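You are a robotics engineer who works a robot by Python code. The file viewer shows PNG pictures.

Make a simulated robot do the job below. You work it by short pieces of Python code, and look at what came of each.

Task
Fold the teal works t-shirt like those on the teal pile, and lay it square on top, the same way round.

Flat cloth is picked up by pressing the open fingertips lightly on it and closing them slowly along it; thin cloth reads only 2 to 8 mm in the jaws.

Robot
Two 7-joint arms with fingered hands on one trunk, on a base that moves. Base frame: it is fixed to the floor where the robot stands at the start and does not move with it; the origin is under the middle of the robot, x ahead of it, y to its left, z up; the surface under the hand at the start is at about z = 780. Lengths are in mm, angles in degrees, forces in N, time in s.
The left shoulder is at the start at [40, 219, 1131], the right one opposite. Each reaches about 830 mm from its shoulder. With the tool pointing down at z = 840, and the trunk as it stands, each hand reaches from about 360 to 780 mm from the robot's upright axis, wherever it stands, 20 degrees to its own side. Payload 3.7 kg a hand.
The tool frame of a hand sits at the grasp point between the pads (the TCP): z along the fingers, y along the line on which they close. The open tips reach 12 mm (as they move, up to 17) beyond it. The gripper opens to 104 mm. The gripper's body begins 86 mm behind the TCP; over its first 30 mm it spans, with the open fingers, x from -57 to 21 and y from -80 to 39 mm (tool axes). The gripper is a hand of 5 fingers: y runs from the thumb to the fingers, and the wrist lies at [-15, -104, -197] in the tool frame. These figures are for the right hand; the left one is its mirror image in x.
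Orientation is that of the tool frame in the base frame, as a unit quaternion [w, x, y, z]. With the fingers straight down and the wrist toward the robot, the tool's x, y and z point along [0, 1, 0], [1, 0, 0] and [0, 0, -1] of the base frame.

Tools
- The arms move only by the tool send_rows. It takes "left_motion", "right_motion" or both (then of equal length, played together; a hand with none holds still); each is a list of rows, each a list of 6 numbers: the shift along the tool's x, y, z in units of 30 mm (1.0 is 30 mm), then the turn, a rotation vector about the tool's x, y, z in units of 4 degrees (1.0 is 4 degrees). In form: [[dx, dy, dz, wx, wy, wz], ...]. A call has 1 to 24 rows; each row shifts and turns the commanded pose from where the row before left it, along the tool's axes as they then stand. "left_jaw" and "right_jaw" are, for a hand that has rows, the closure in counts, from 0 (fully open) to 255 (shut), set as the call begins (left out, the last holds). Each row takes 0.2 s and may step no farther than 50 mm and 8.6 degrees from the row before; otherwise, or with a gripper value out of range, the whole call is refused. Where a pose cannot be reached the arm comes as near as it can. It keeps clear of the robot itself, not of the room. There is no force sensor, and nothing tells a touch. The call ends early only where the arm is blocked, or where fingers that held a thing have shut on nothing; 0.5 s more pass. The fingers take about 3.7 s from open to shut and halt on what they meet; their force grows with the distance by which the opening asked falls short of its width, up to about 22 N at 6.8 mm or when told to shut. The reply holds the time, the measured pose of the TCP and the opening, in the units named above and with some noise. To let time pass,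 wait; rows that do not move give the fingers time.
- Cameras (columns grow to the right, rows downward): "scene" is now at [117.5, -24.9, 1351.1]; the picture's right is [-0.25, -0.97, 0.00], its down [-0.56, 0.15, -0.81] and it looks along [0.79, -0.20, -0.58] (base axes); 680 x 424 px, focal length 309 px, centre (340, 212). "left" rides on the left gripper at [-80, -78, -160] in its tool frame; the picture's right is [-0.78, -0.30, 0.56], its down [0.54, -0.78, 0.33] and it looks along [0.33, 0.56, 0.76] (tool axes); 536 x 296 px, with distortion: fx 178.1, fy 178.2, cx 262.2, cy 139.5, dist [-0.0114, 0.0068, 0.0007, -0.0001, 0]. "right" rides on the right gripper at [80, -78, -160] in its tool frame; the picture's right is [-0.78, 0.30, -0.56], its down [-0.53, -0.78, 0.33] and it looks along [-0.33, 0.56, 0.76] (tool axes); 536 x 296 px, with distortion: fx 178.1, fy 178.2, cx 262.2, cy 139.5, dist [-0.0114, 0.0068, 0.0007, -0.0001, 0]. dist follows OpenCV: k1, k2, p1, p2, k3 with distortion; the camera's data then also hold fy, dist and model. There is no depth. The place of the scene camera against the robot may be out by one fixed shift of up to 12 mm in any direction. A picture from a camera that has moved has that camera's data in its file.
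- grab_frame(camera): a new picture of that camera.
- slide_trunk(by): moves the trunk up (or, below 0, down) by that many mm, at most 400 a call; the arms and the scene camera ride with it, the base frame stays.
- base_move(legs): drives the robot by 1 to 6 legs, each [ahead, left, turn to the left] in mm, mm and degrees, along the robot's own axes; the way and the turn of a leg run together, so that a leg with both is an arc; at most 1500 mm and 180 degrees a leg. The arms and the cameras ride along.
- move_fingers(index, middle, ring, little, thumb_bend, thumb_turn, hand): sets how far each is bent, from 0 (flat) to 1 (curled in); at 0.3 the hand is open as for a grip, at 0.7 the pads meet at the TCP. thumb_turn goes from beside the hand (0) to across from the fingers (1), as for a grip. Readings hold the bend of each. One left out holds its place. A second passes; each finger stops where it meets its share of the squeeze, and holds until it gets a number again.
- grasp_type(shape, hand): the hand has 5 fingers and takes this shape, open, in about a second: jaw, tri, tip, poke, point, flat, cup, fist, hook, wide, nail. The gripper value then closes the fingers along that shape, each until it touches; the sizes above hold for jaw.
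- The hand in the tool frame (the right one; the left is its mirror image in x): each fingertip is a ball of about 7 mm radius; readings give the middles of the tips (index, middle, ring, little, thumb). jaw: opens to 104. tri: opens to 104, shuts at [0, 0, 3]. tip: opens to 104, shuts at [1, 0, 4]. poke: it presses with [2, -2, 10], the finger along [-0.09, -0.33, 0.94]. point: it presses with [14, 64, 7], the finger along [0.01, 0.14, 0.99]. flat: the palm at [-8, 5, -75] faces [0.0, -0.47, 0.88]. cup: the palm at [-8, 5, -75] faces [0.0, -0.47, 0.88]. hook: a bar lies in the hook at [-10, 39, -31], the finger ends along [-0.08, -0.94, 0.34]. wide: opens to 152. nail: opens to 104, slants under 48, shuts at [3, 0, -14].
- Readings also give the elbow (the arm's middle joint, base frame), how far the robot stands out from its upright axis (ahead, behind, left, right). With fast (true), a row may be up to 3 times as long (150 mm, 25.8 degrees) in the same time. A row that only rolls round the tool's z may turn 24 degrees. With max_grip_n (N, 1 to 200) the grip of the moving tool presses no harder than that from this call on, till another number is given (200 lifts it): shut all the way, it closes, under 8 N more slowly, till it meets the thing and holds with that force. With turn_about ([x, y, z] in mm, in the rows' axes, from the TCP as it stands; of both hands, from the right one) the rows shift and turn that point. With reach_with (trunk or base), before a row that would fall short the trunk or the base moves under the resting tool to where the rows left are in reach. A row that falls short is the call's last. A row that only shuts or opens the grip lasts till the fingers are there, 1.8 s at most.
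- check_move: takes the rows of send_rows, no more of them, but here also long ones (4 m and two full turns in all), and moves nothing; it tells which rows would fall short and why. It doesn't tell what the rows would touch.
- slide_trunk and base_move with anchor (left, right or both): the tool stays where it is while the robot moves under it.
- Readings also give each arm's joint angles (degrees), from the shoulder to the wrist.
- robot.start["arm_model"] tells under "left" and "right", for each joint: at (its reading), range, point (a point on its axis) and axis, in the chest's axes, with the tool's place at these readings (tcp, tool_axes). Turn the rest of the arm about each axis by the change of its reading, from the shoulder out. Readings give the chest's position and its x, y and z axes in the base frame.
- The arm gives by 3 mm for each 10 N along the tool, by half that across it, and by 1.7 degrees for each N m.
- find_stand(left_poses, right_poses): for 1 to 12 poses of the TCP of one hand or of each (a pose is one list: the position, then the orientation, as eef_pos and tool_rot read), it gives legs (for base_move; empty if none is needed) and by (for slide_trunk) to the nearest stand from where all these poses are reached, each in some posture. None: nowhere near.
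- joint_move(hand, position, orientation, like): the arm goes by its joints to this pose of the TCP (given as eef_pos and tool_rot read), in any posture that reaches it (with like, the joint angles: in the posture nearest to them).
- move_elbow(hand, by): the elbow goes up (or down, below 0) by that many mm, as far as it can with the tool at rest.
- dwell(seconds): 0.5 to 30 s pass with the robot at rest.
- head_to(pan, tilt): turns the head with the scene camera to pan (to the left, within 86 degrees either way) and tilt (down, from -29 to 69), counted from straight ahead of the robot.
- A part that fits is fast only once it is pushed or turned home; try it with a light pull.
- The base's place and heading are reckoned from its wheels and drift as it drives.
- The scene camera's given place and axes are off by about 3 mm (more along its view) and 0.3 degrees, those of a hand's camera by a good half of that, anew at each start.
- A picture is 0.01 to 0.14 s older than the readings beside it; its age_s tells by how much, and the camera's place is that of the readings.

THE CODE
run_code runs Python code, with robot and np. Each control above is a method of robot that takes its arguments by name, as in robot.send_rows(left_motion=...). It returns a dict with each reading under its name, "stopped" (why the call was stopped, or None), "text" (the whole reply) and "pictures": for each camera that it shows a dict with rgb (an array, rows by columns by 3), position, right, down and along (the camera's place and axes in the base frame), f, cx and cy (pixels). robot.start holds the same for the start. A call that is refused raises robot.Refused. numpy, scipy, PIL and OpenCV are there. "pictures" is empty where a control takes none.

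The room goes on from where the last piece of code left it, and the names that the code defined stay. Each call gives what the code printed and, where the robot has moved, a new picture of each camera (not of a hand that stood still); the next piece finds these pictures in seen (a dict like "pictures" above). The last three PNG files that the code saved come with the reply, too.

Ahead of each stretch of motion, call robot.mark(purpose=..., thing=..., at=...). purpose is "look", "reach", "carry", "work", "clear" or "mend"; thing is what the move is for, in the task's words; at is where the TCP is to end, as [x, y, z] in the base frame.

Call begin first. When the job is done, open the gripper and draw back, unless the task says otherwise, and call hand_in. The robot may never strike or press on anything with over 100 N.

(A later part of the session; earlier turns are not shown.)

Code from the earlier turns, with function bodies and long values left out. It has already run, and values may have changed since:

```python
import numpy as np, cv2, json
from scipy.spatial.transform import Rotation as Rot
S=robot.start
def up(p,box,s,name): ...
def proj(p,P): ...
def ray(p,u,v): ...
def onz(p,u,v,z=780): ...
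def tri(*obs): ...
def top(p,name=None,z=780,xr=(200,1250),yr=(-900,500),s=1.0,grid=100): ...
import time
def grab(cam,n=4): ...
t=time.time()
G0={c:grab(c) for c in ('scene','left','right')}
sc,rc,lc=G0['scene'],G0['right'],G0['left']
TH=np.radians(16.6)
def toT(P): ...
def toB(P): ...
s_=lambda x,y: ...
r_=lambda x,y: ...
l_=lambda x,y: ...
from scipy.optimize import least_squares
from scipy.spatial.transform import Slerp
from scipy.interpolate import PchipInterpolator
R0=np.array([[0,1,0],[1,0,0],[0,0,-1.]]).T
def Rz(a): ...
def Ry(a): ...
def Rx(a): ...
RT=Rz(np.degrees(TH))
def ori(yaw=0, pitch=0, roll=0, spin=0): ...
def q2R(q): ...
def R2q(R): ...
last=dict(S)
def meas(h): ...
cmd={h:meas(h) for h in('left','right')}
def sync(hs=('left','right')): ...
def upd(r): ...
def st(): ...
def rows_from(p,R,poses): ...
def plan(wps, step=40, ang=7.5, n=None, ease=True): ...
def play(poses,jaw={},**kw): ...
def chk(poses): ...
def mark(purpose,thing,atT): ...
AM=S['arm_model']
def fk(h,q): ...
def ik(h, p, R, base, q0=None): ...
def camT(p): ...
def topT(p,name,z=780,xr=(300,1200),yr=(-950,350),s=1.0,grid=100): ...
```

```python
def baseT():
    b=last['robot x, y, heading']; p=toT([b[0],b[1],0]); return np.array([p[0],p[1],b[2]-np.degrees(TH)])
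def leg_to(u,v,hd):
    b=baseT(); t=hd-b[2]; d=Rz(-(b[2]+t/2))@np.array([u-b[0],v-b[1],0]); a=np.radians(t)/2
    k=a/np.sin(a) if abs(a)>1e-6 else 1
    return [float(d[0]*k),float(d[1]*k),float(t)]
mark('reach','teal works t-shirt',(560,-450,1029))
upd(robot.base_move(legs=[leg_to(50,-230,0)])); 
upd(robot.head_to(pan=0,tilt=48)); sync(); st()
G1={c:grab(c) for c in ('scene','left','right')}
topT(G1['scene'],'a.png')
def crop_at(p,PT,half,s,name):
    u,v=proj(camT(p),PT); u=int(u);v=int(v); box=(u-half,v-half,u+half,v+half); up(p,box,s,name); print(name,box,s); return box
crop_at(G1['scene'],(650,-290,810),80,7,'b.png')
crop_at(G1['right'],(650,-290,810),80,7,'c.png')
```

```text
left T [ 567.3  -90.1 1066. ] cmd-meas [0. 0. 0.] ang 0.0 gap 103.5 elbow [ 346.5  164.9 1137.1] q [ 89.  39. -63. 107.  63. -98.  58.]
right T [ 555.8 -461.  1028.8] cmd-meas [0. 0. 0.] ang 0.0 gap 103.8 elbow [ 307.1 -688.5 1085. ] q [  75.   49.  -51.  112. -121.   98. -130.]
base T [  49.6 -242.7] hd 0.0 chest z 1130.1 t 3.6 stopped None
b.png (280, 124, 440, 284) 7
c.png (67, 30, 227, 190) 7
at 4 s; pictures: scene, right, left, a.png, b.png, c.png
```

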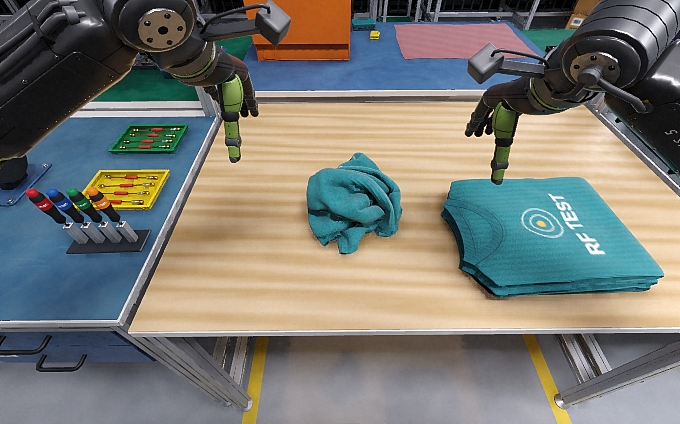

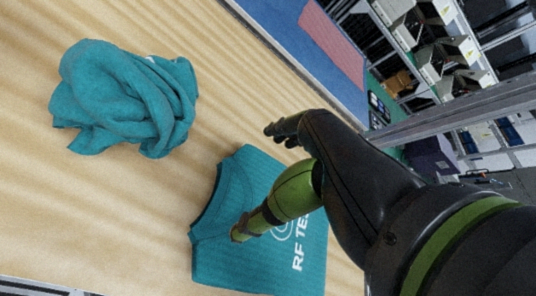

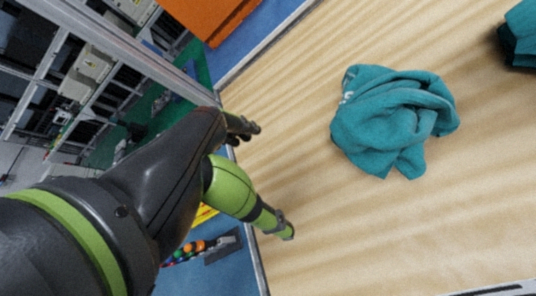

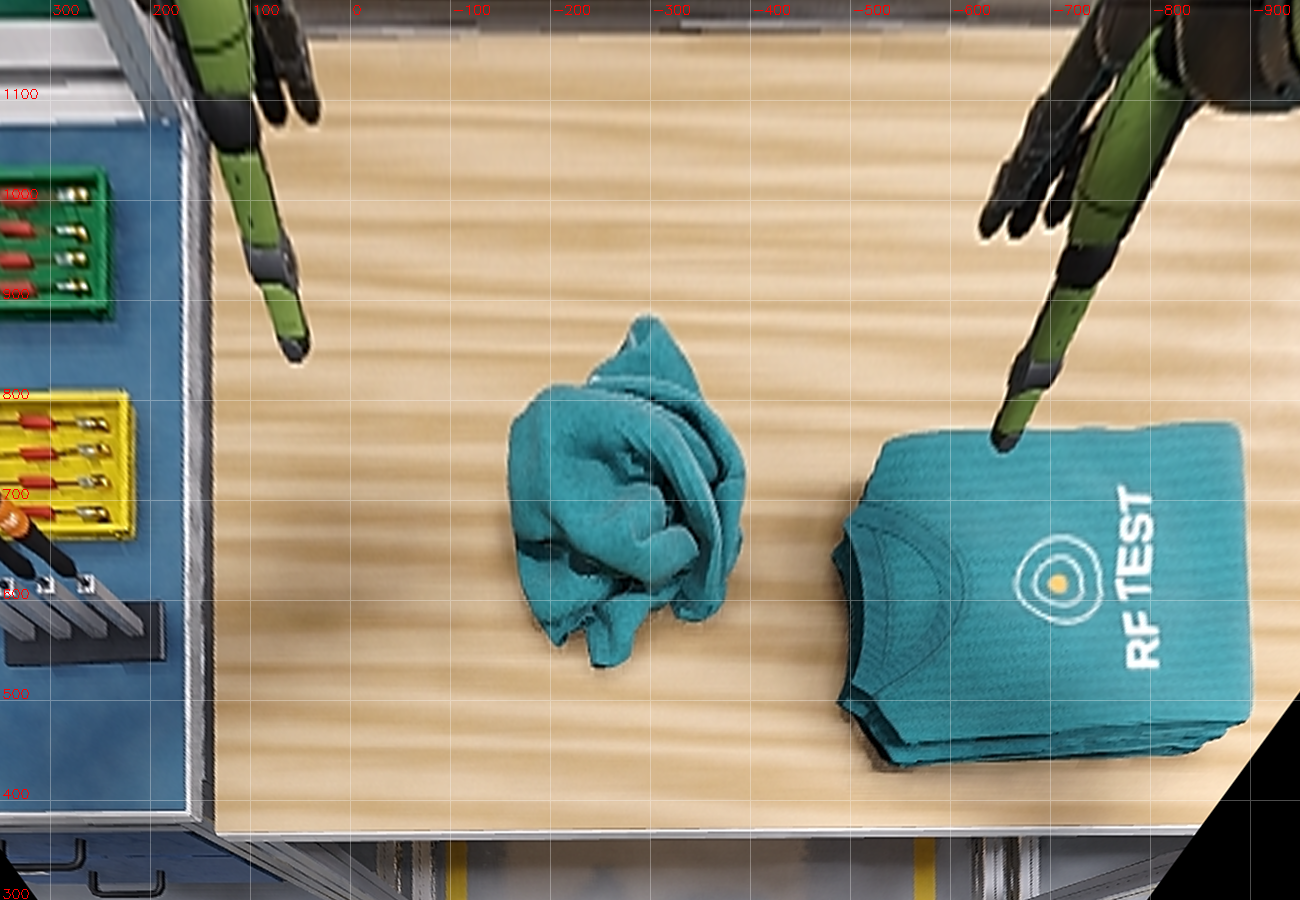

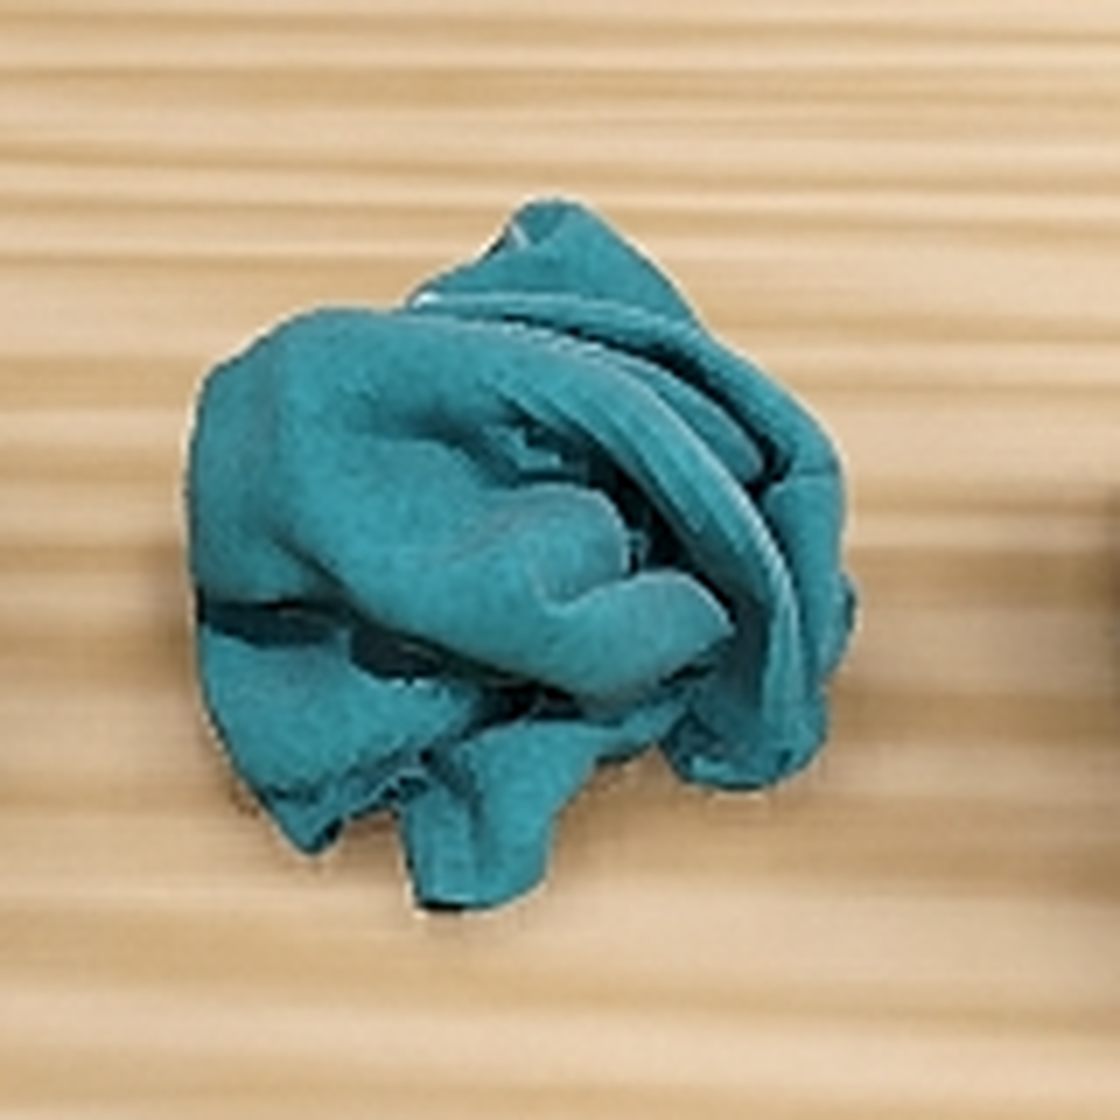

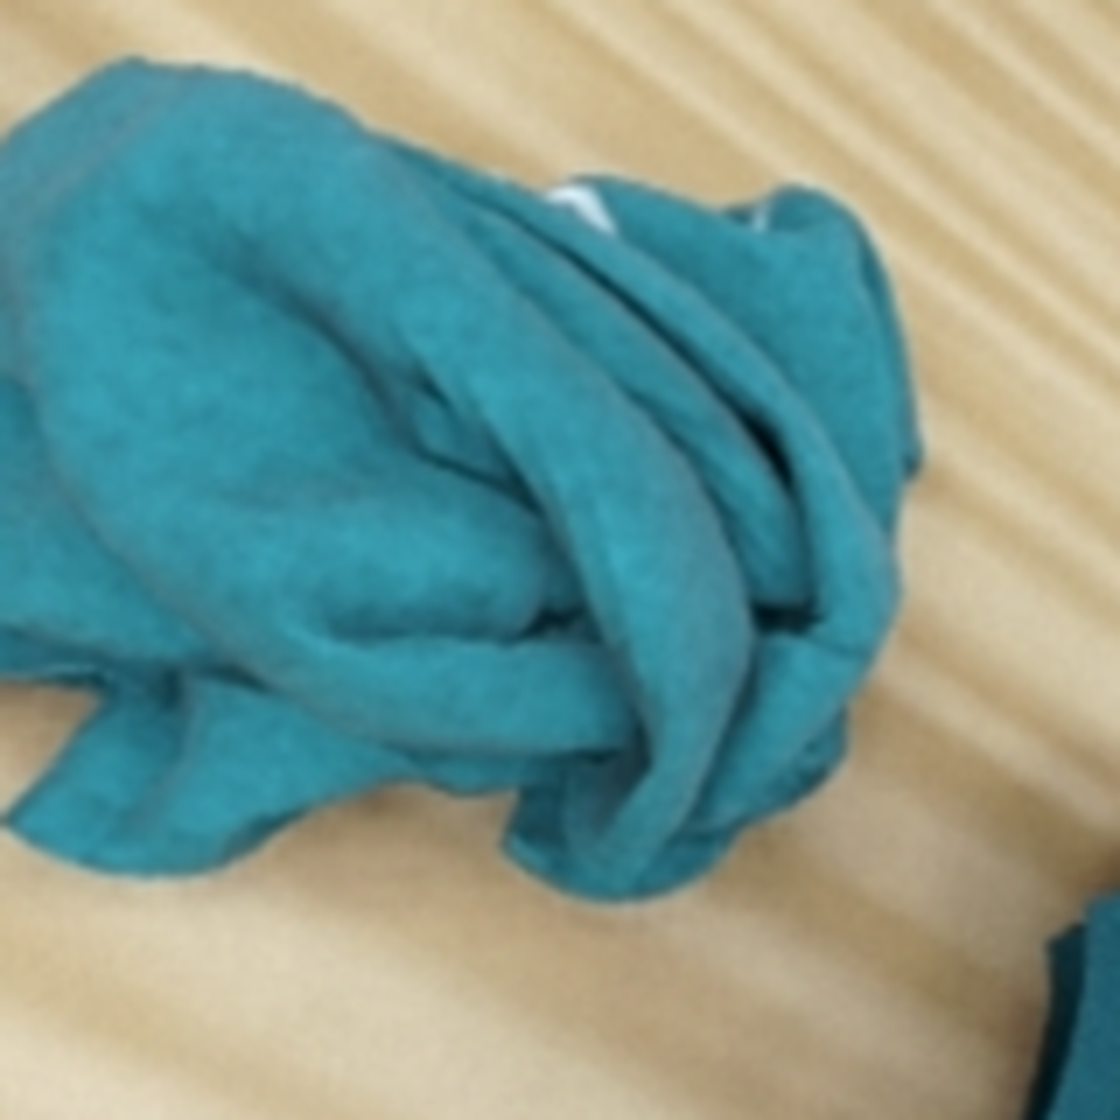

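```python
mark('reach','teal works t-shirt',(546,-252,822))
ps=plan({'right':[((548,-290,900),ori()),((546,-252,822),ori())]},step=32)
print(len(ps['right']))
play(ps,jaw={'right':120}); st(); print(last['right_fingertips'])
G={c:grab(c) for c in ('scene','right','left')}
crop_at(G['right'],(550,-250,785),70,7,'a.png')
crop_at(G['scene'],(550,-250,785),60,8,'b.png')
crop_at(G['left'],(550,-250,785),60,8,'c.png')
```

```text
11
left T [ 567.1  -89.5 1065.8] cmd-meas [ 0.2 -0.6  0.2] ang 0.2 gap 103.5 elbow [ 346.5  164.9 1137.1] q [ 89.  39. -63. 107.  63. -98.  58.]
right T [ 545.7 -252.1  823.1] cmd-meas [ 0.3  0.1 -1.1] ang 0.1 gap 54.5 elbow [ 357.9 -547.1  983.1] q [  60.   19.  -75.  102. -153.   90. -106.]
base T [  49.6 -242.7] hd 0.0 chest z 1129.9 t 6.8 stopped None
[[5.5, 33.7, 3.8], [-11.1, 35.0, 3.9], [-26.6, 35.2, 0.4], [-43.5, 37.3, -12.0], [-0.5, -35.3, 2.8]]
a.png (172, 105, 312, 245) 7
b.png (284, 186, 404, 306) 8
c.png (352, 108, 472, 228) 8
at 7 s; pictures: scene, right, a.png, b.png, c.png
```

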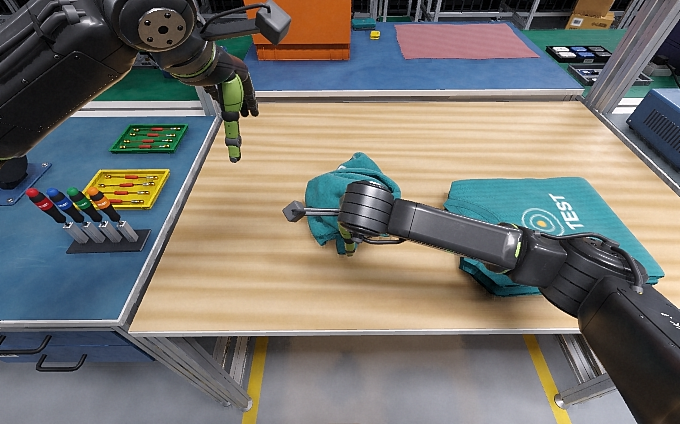

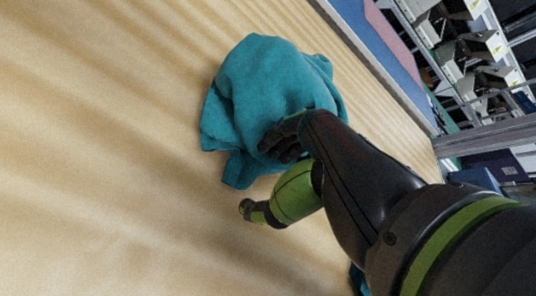

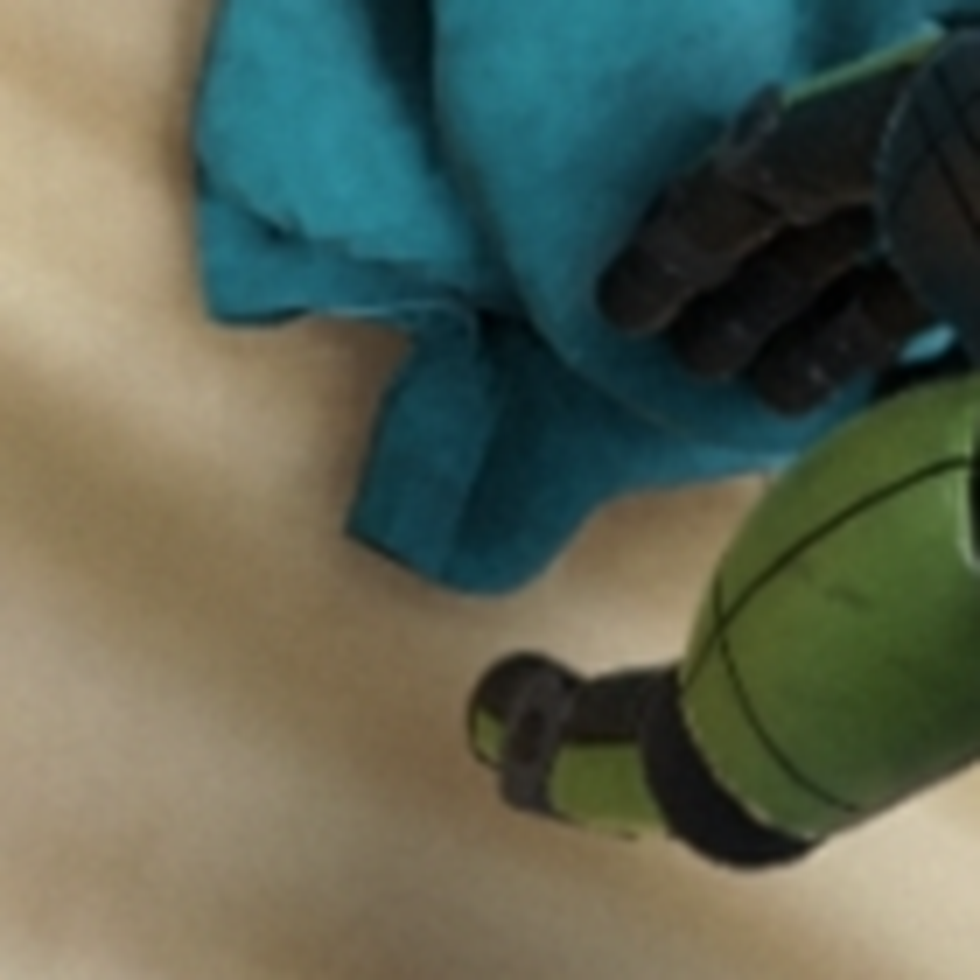

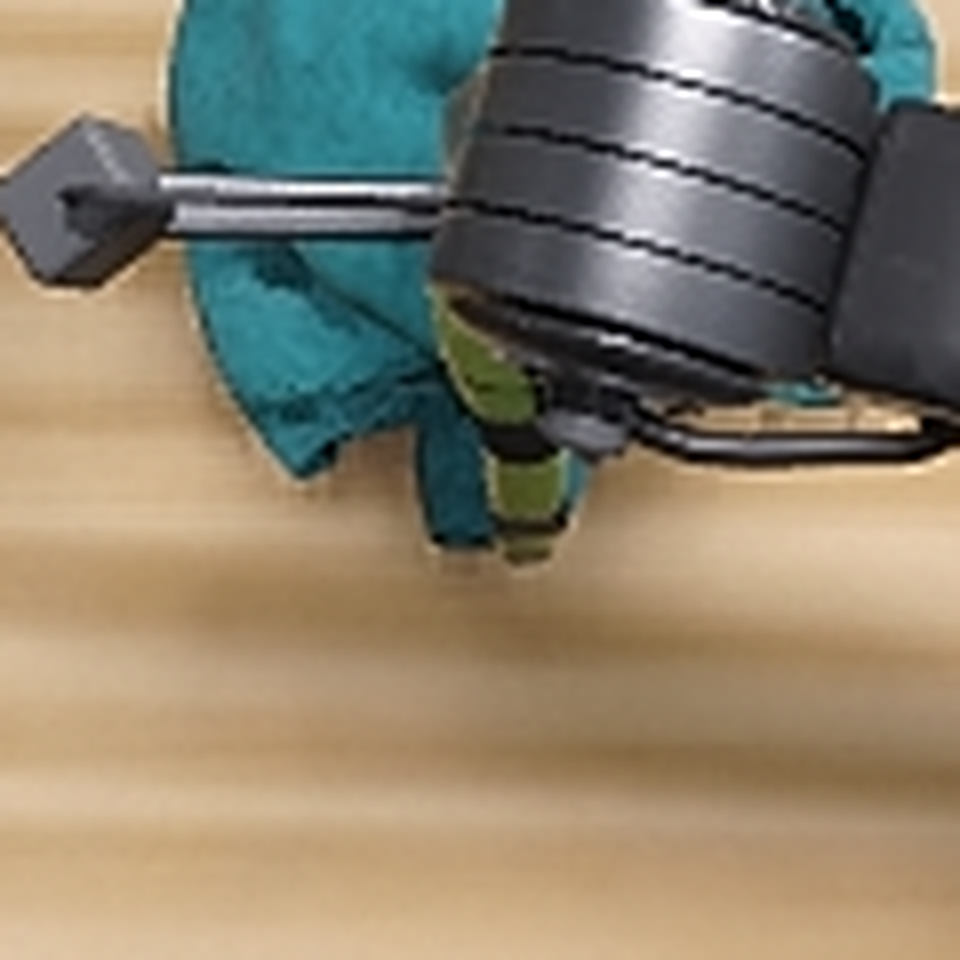

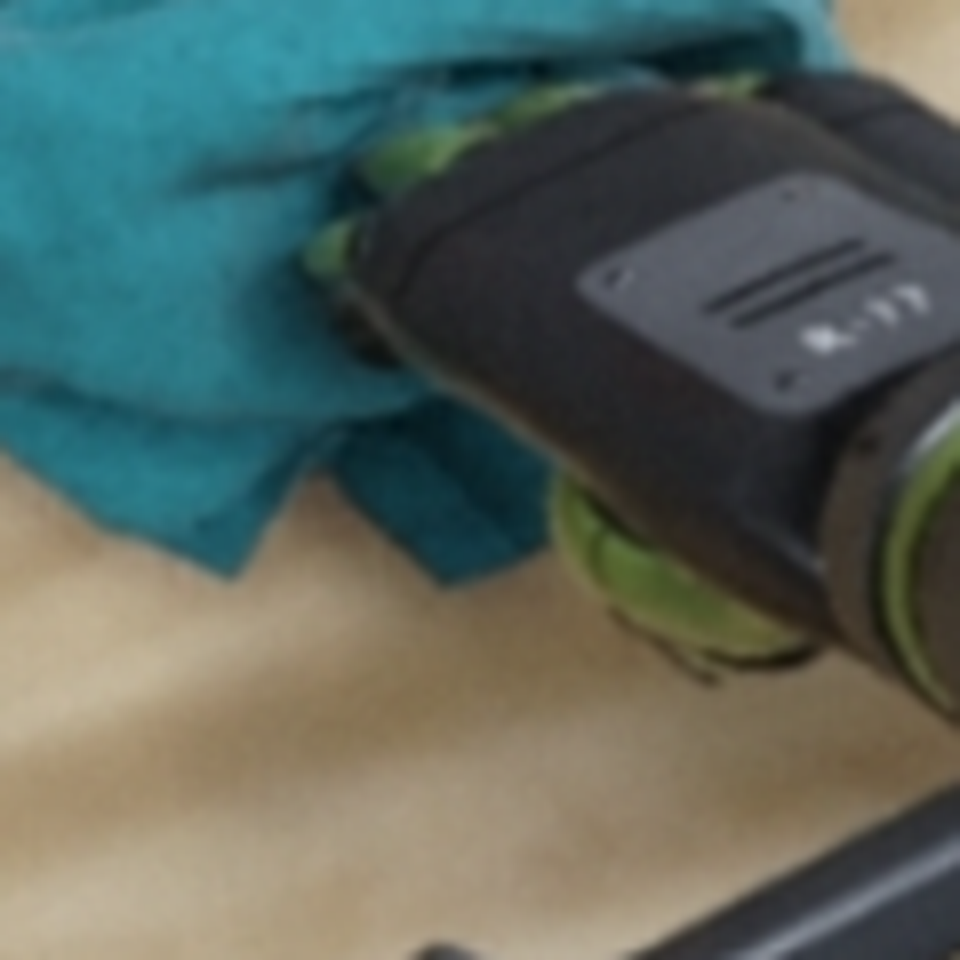

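```python
def triT(*obs):
    X,e=tri(*obs); return toT(X),e
print(triT((G['right'],172+348/7,105+533/7),(G['left'],352+448/8,108+587/8),(G1['right'],67+0/7,30+822/7)))
print(triT((G['right'],172+212/7,105+318/7),(G['left'],352+232/8,108+580/8)))
mark('reach','teal works t-shirt',(546,-251,790))
play(plan({'right':[((546,-251,790),None)]},step=10)); st(); print(last['right_fingertips'])
```

```text
(array([ 535.1, -232. ,  772.2]), [0.6, 1.0, 0.4])
(array([ 555.9, -192.8,  775.6]), [0.7, 0.7])
left T [ 566.1  -89.5 1066.3] cmd-meas [ 1.2 -0.7 -0.3] ang 0.1 gap 103.5 elbow [ 346.2  163.7 1136.9] q [ 89.  39. -63. 107.  63. -98.  58.]
right T [ 546.3 -250.6  796.6] cmd-meas [-0.3 -0.4 -6.6] ang 0.7 gap 54.2 elbow [ 351.8 -545.4  972. ] q [  58.   19.  -77.  100. -156.   86. -105.]
base T [  49.6 -242.7] hd 0.0 chest z 1129.8 t 8.1 stopped None
[[5.5, 33.7, 3.8], [-10.5, 34.0, 4.4], [-26.6, 35.2, 0.4], [-43.5, 37.3, -12.0], [-0.5, -35.3, 2.8]]
at 8 s; pictures: scene, right
```

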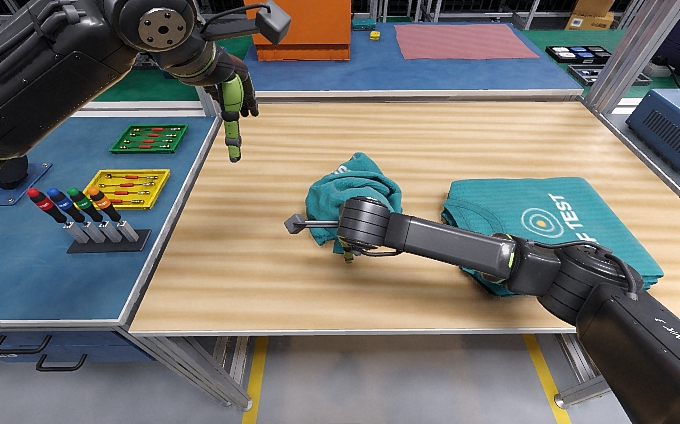

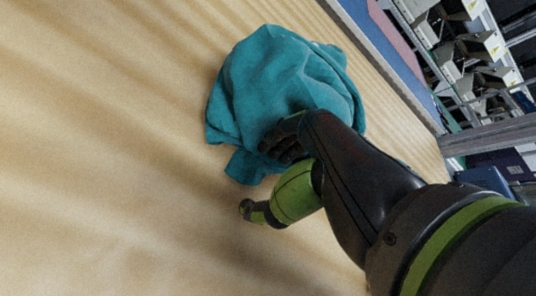

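```python
G={c:grab(c) for c in ('scene','right','left')}
crop_at(G['right'],(560,-250,785),70,7,'a.png')
crop_at(G['left'],(600,-250,785),80,6,'c.png')
```

```text
a.png (186, 94, 326, 234) 7
c.png (314, 67, 474, 227) 6
at 8 s; pictures: a.png, c.png
```

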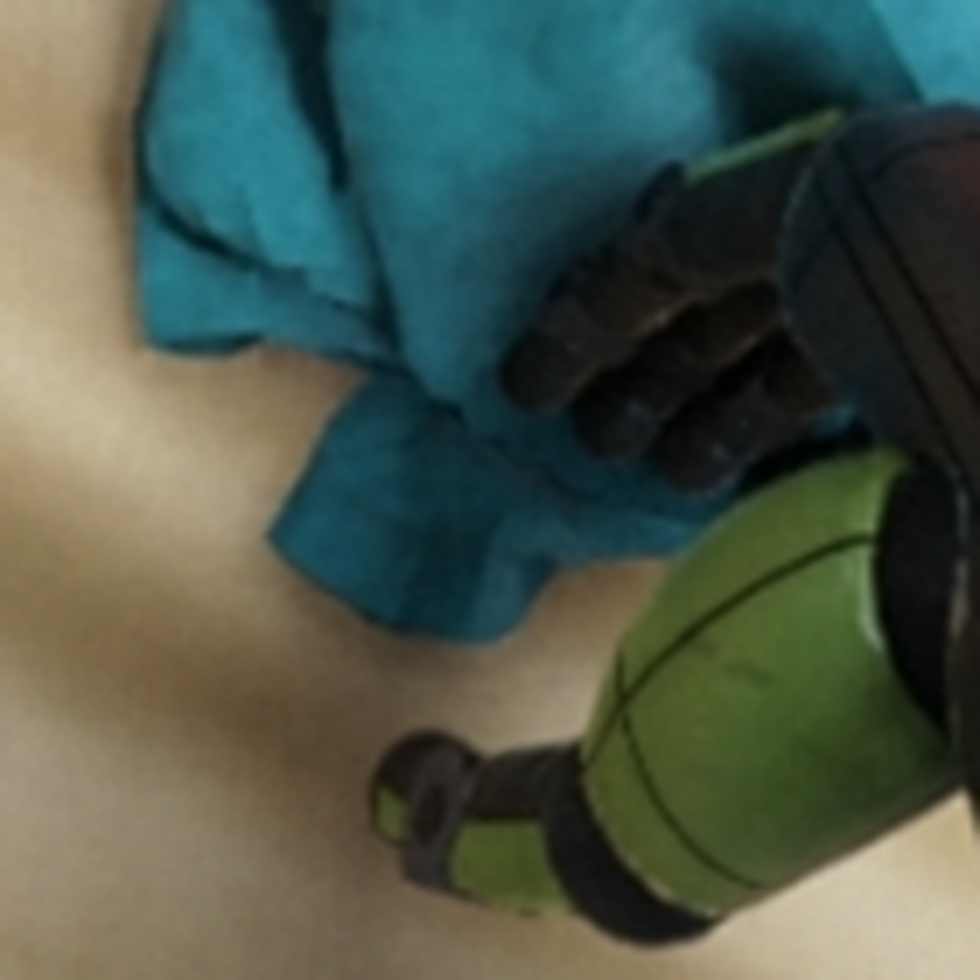

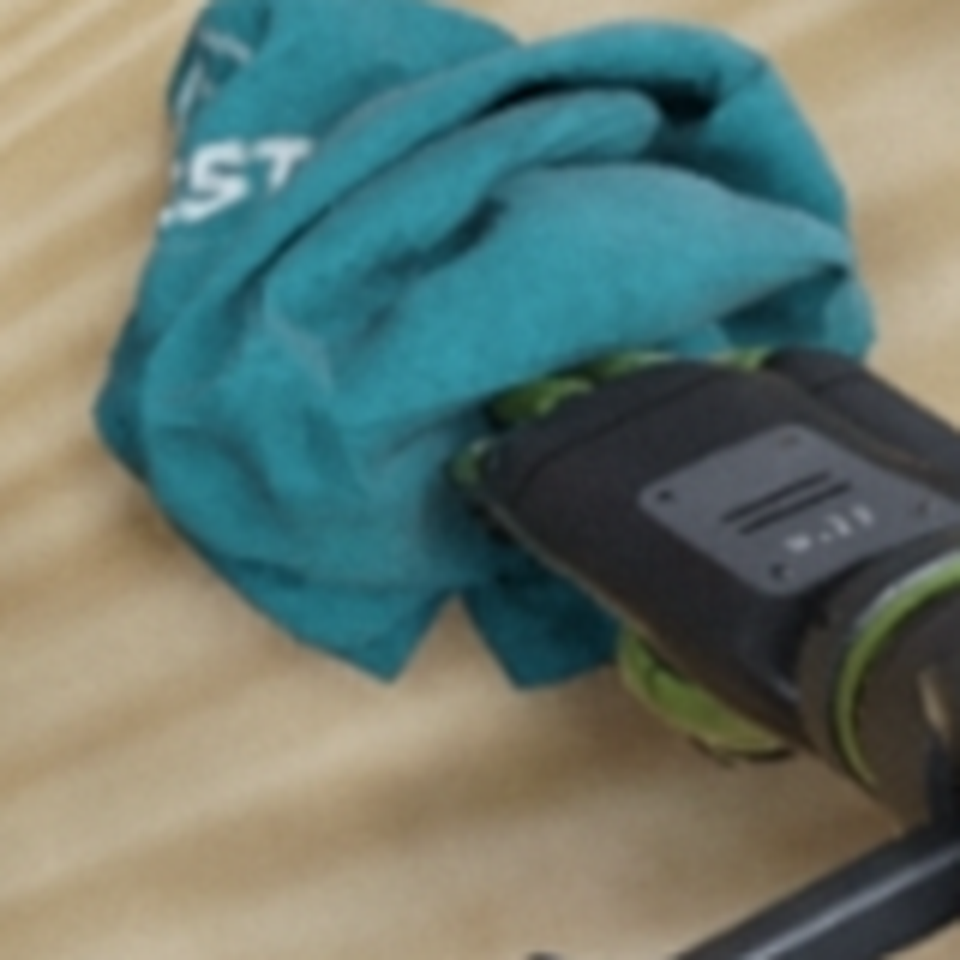

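```python
mark('mend','teal works t-shirt',(530,-250,787))
play(plan({'right':[((544,-251,808),None),((530,-250,806),None),((530,-250,787),None)]},step=10),jaw={'right':135}); st(); print(last['right_fingertips'])
G={c:grab(c) for c in ('right',)}
crop_at(G['right'],(540,-250,785),70,7,'a.png')
```

```text
left T [ 566.5  -89.3 1066. ] cmd-meas [ 0.8 -0.9  0. ] ang 0.2 gap 103.5 elbow [ 346.6  164.8 1137. ] q [ 89.  39. -63. 107.  63. -98.  58.]
right T [ 530.5 -249.6  793.4] cmd-meas [-0.5 -0.4 -6.4] ang 0.7 gap 48.2 elbow [ 353.5 -551.2  979. ] q [  59.   20.  -81.  103. -156.   87. -101.]
base T [  49.6 -242.7] hd 0.0 chest z 1131.2 t 9.9 stopped None
[[6.1, 31.2, 3.7], [-11.1, 30.6, 3.4], [-27.2, 31.6, 0.6], [-43.5, 34.3, -12.7], [-0.3, -31.6, 3.2]]
a.png (187, 98, 327, 238) 7
at 10 s; pictures: scene, right, a.png
```

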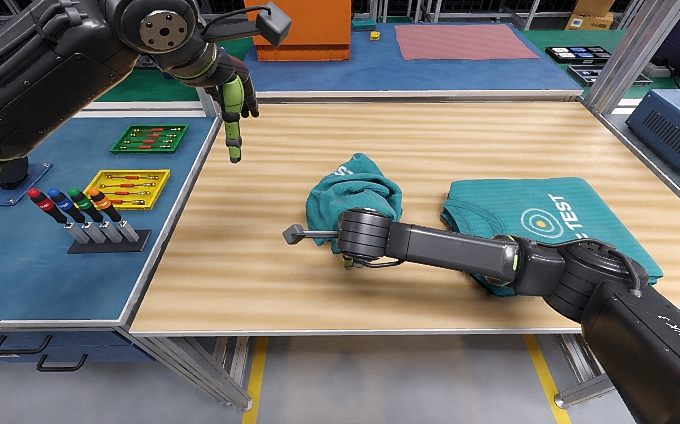

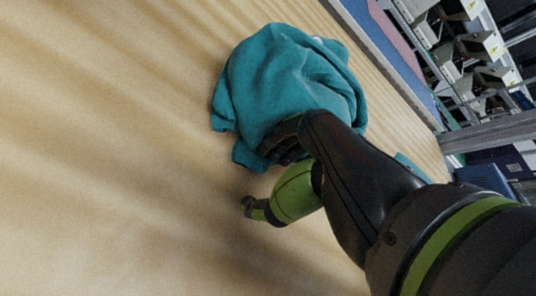

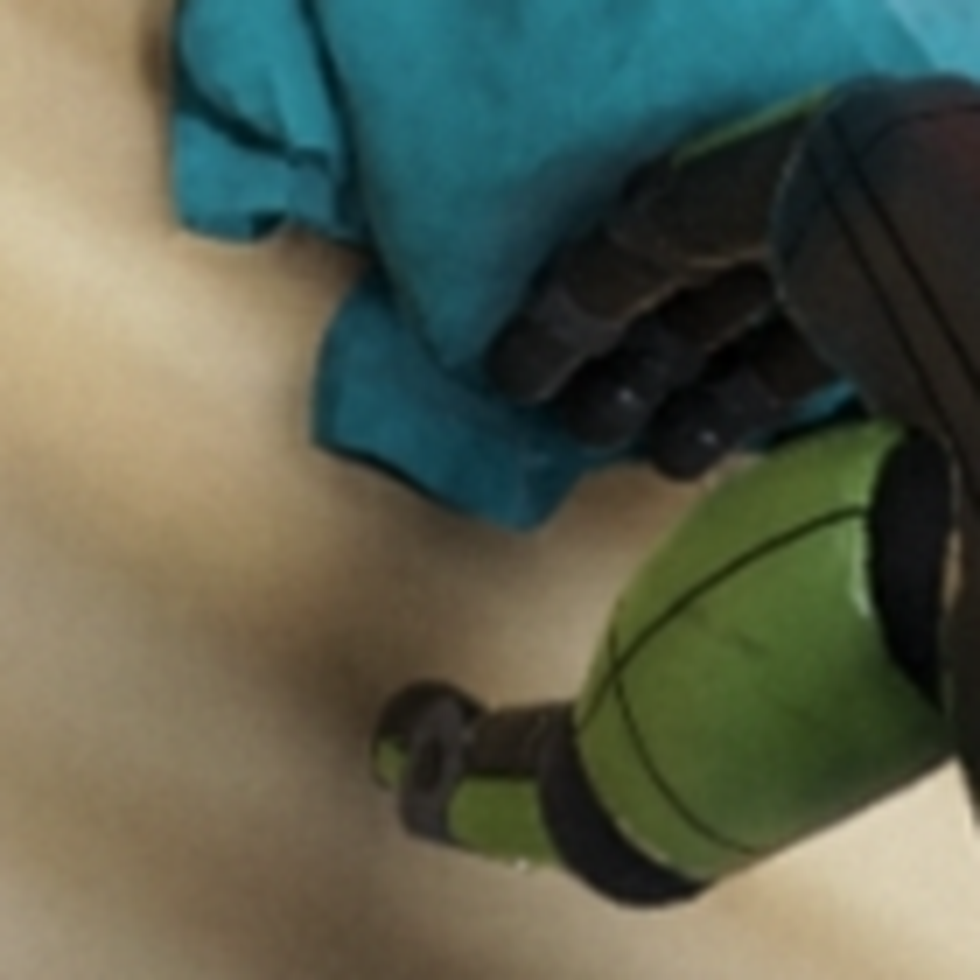

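```python
def hold(h,n): return [cmd[h]]*n
mark('reach','teal works t-shirt',(530,-250,788))
play(plan({'right':[((530,-250,788),None)]},n=10,ease=False),jaw={'right':255}); st(); print(last['right_fingertips'])
G={c:grab(c) for c in ('right',)}
crop_at(G['right'],(540,-250,785),70,7,'a.png')
```

```text
left T [ 566.9  -89.2 1065.9] cmd-meas [ 0.4 -1.   0.1] ang 0.2 gap 103.5 elbow [ 346.6  164.8 1137. ] q [ 89.  39. -63. 107.  63. -98.  58.]
right T [ 530.4 -250.   792.7] cmd-meas [-0.4  0.  -4.7] ang 0.3 gap 0.0 elbow [ 353.6 -549.9  979.1] q [  59.   20.  -81.  103. -155.   87. -101.]
base T [  49.6 -242.7] hd 0.0 chest z 1131.1 t 14.7 stopped None
[[6.2, 0.3, 3.3], [-11.3, 2.1, 2.8], [-28.4, 0.1, 0.3], [-42.8, 1.7, -12.5], [-1.7, 1.3, 0.5]]
a.png (188, 97, 328, 237) 7
at 15 s; pictures: scene, right, a.png
```

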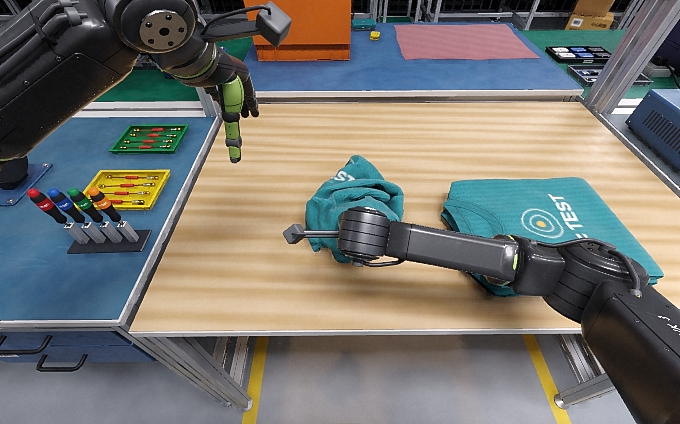

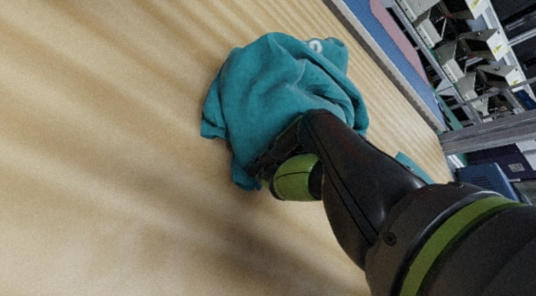

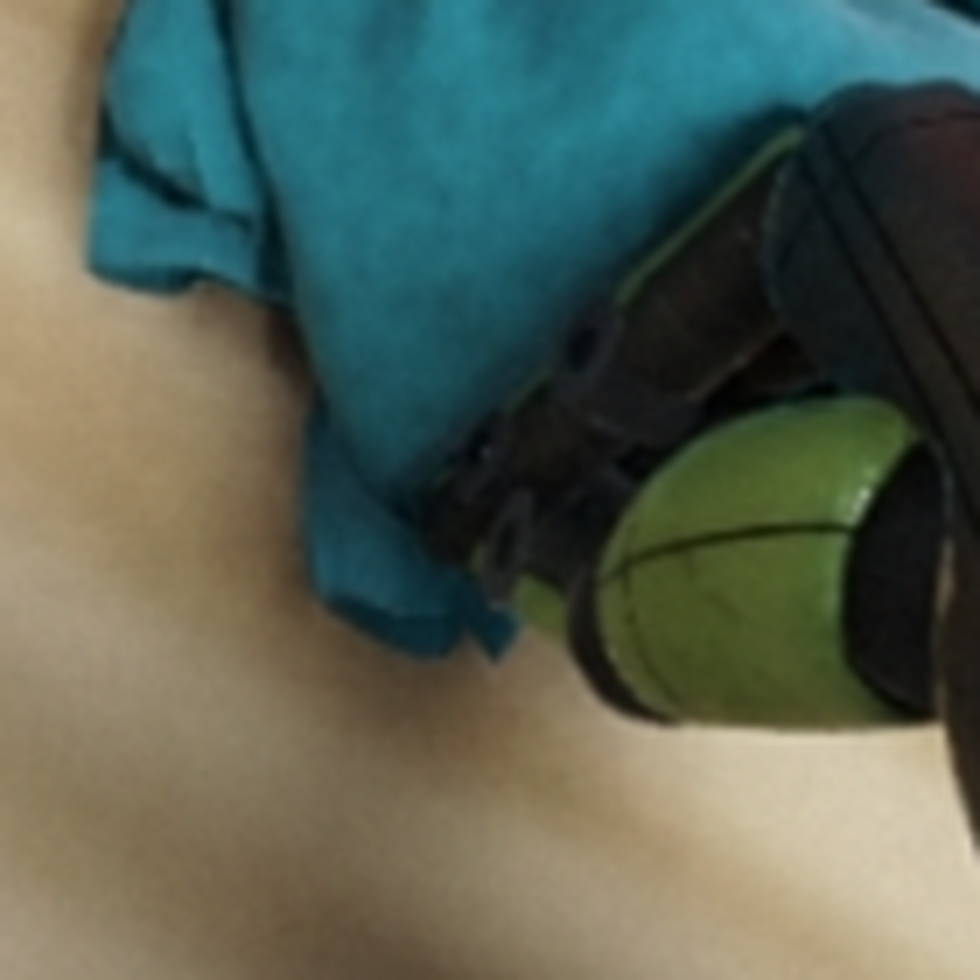

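```python
mark('mend','teal works t-shirt',(522,-250,835))
play(plan({'right':[((522,-250,835),None)]},step=15)); st()
G={c:grab(c) for c in ('right','scene','left')}
crop_at(G['right'],(540,-250,785),70,7,'a.png')
crop_at(G['left'],(600,-250,785),80,6,'c.png')
```

```text
left T [ 567.1  -89.  1065.8] cmd-meas [ 0.2 -1.1  0.2] ang 0.2 gap 103.5 elbow [ 346.4  164.8 1138. ] q [ 89.  39. -63. 107.  63. -98.  58.]
right T [ 521.  -250.3  836.1] cmd-meas [ 1.   0.3 -1.1] ang 0.1 gap 0.0 elbow [ 362.3 -552.4  998.1] q [  63.   20.  -78.  108. -150.   93. -101.]
base T [  49.6 -242.7] hd 0.0 chest z 1131.1 t 16.6 stopped None
a.png (172, 97, 312, 237) 7
c.png (314, 67, 474, 227) 6
at 17 s; pictures: scene, right, a.png, c.png
```

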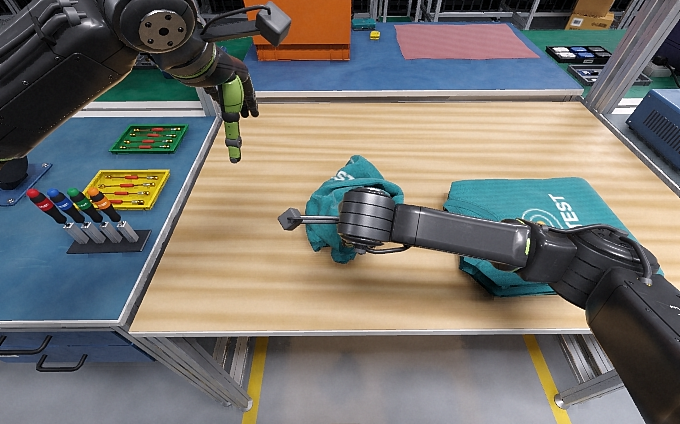

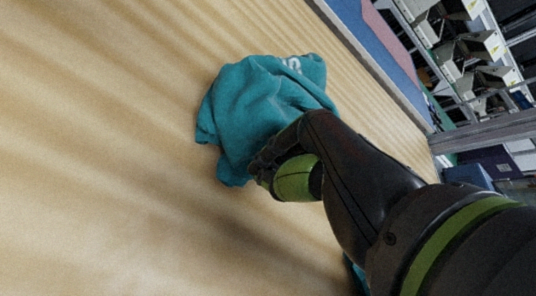

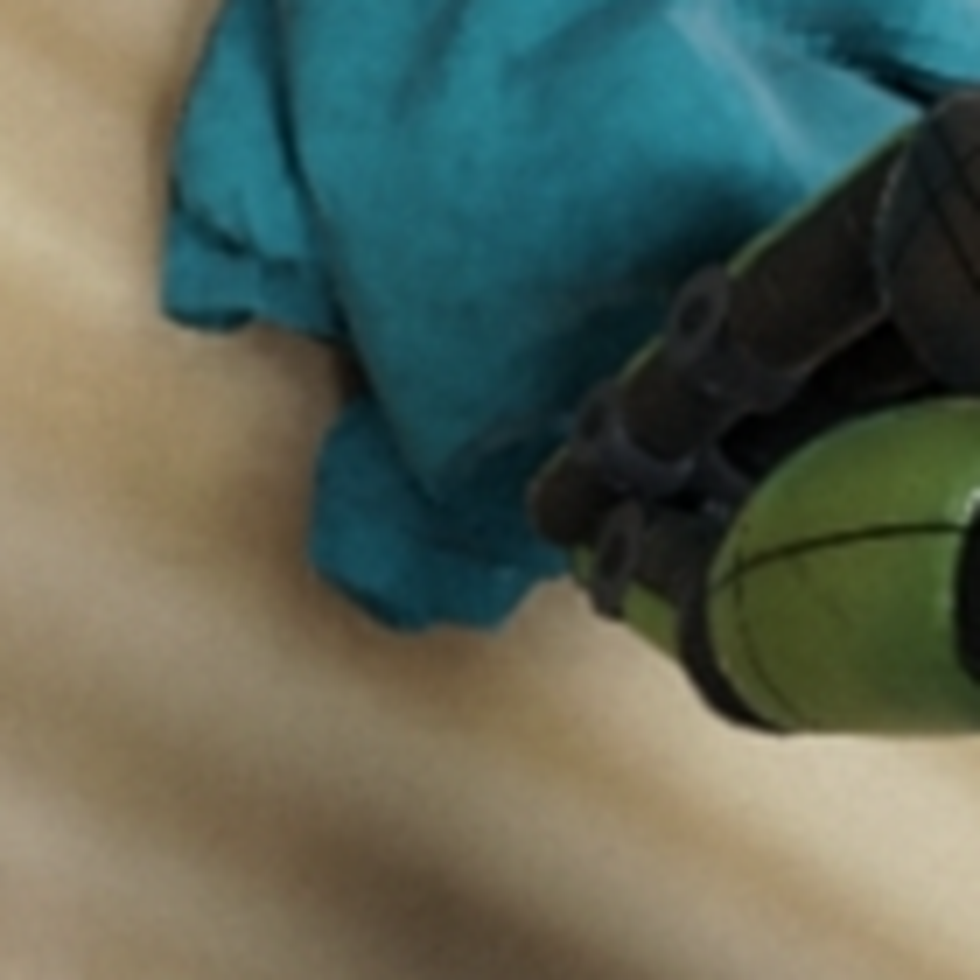

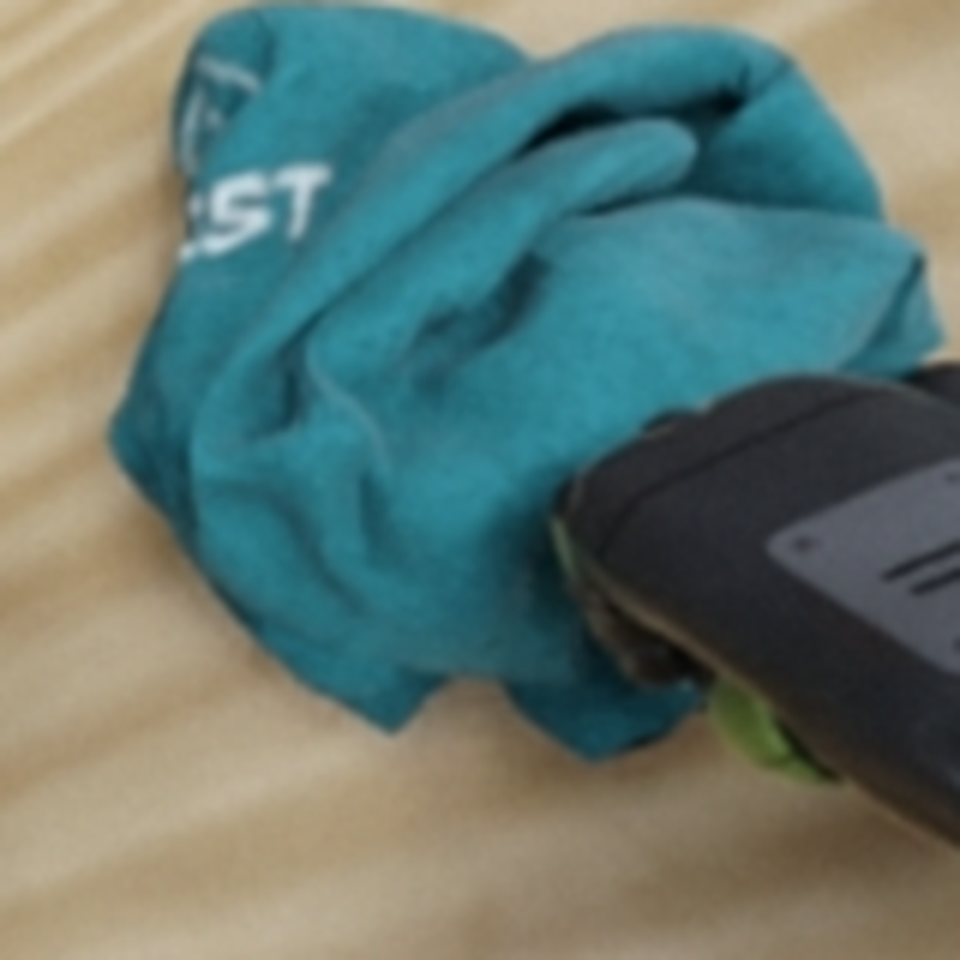

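```python
up(G['right'],(240,35,360,135),8,'a.png'); up(G['scene'],(295,140,415,240),8,'b.png'); up(G['left'],(320,55,440,155),8,'c.png')
```

```text
at 17 s; pictures: a.png, b.png, c.png
```

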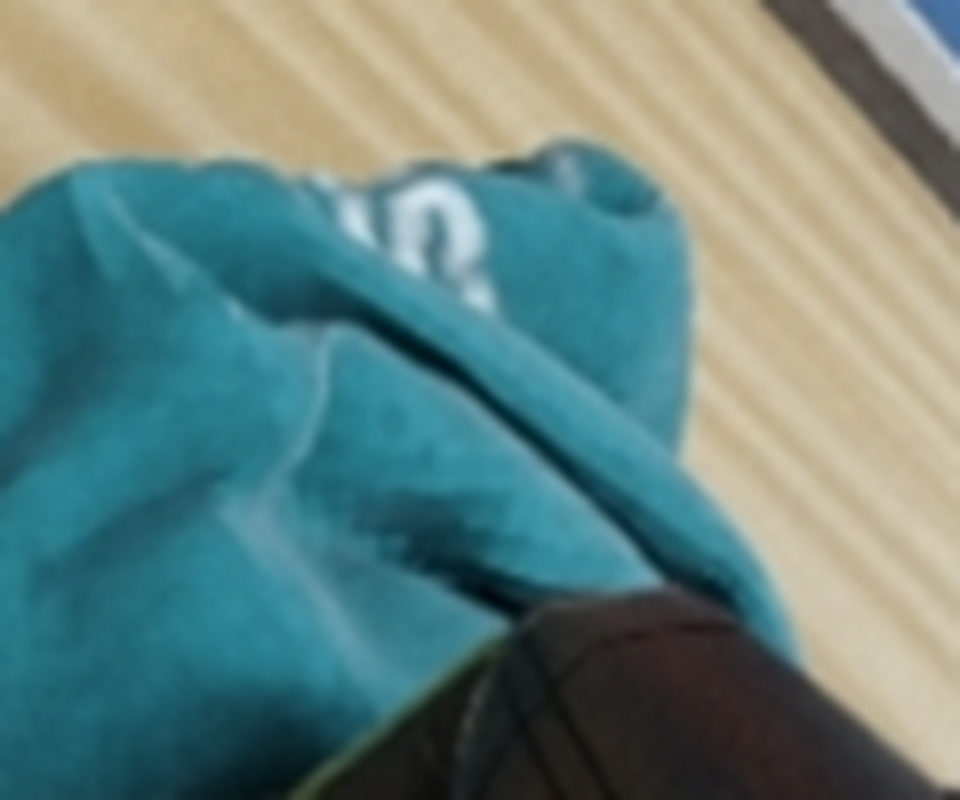

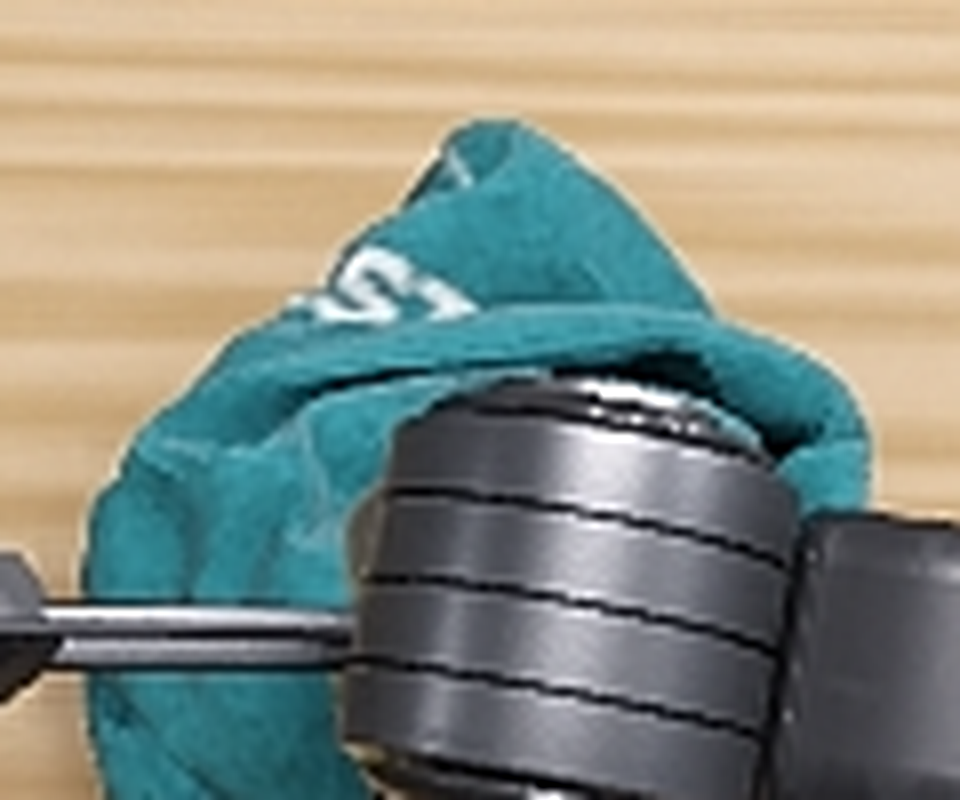

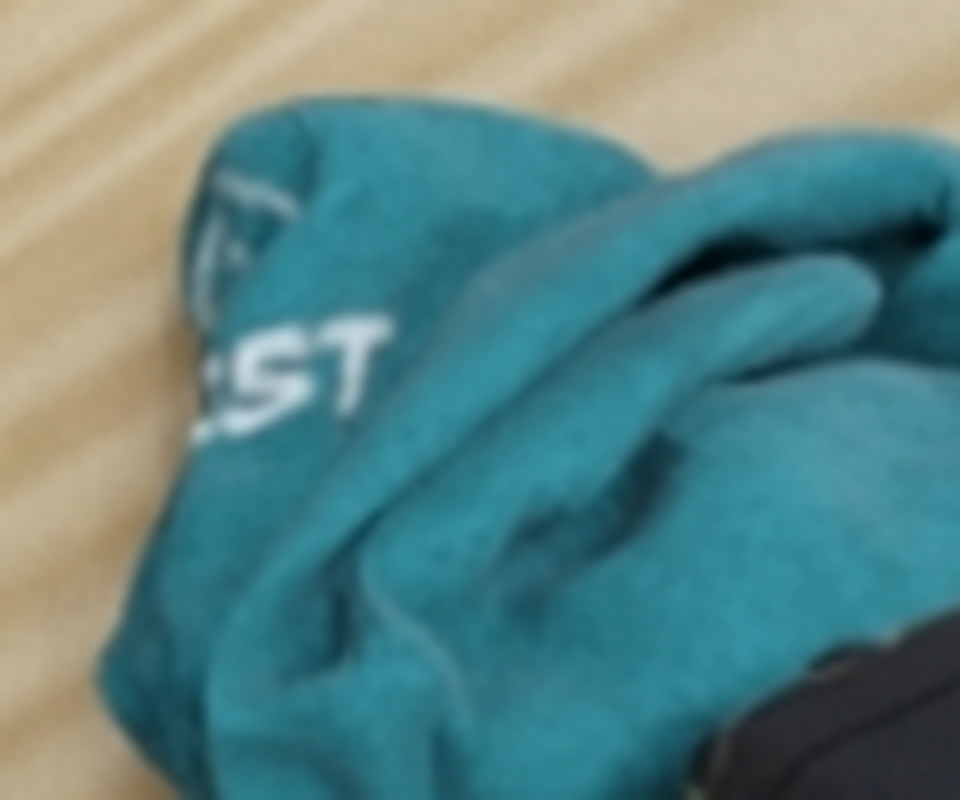

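```python
r_=lambda x,y:(G['right'],240+x/8,35+y/8); s_=lambda x,y:(G['scene'],295+x/8,140+y/8); l_=lambda x,y:(G['left'],320+x/8,55+y/8)
print('S top',triT(r_(440,190),s_(375,258),l_(275,350)))
print('ring',triT(r_(578,185),s_(467,183),l_(297,213)))
print('tip',triT(r_(650,185),s_(510,125),l_(290,105)))
print('T',triT(s_(475,308),l_(393,322)))
for yaw,pit in[(0,10),(0,20),(0,30),(-20,20),(20,20)]:
    print(yaw,pit,ik('right',(785,-295,805),ori(yaw,pit),(50,-243,0,1131))[1:])
```

```text
S top (array([ 715. , -241.5,  851.8]), [6.1, 4.0, 2.9])
ring (array([ 744.8, -268.6,  856.8]), [6.1, 4.6, 2.3])
tip (array([ 775.8, -286.4,  855.3]), [2.9, 1.6, 1.5])
T (array([ 709.8, -273.9,  836.4]), [1.6, 1.6])
0 10 (0.0, array([ 389.1, -445.9, 1033.1]))
0 20 (0.0, array([ 384.5, -478.8, 1020.1]))
0 30 (0.0, array([ 402.8, -457.4, 1092.8]))
-20 20 (0.0, array([ 384.8, -409.2, 1032.8]))
20 20 (0.0, array([ 383. , -507.1, 1024.1]))
at 17 s; pictures: none, as the robot has not moved
```

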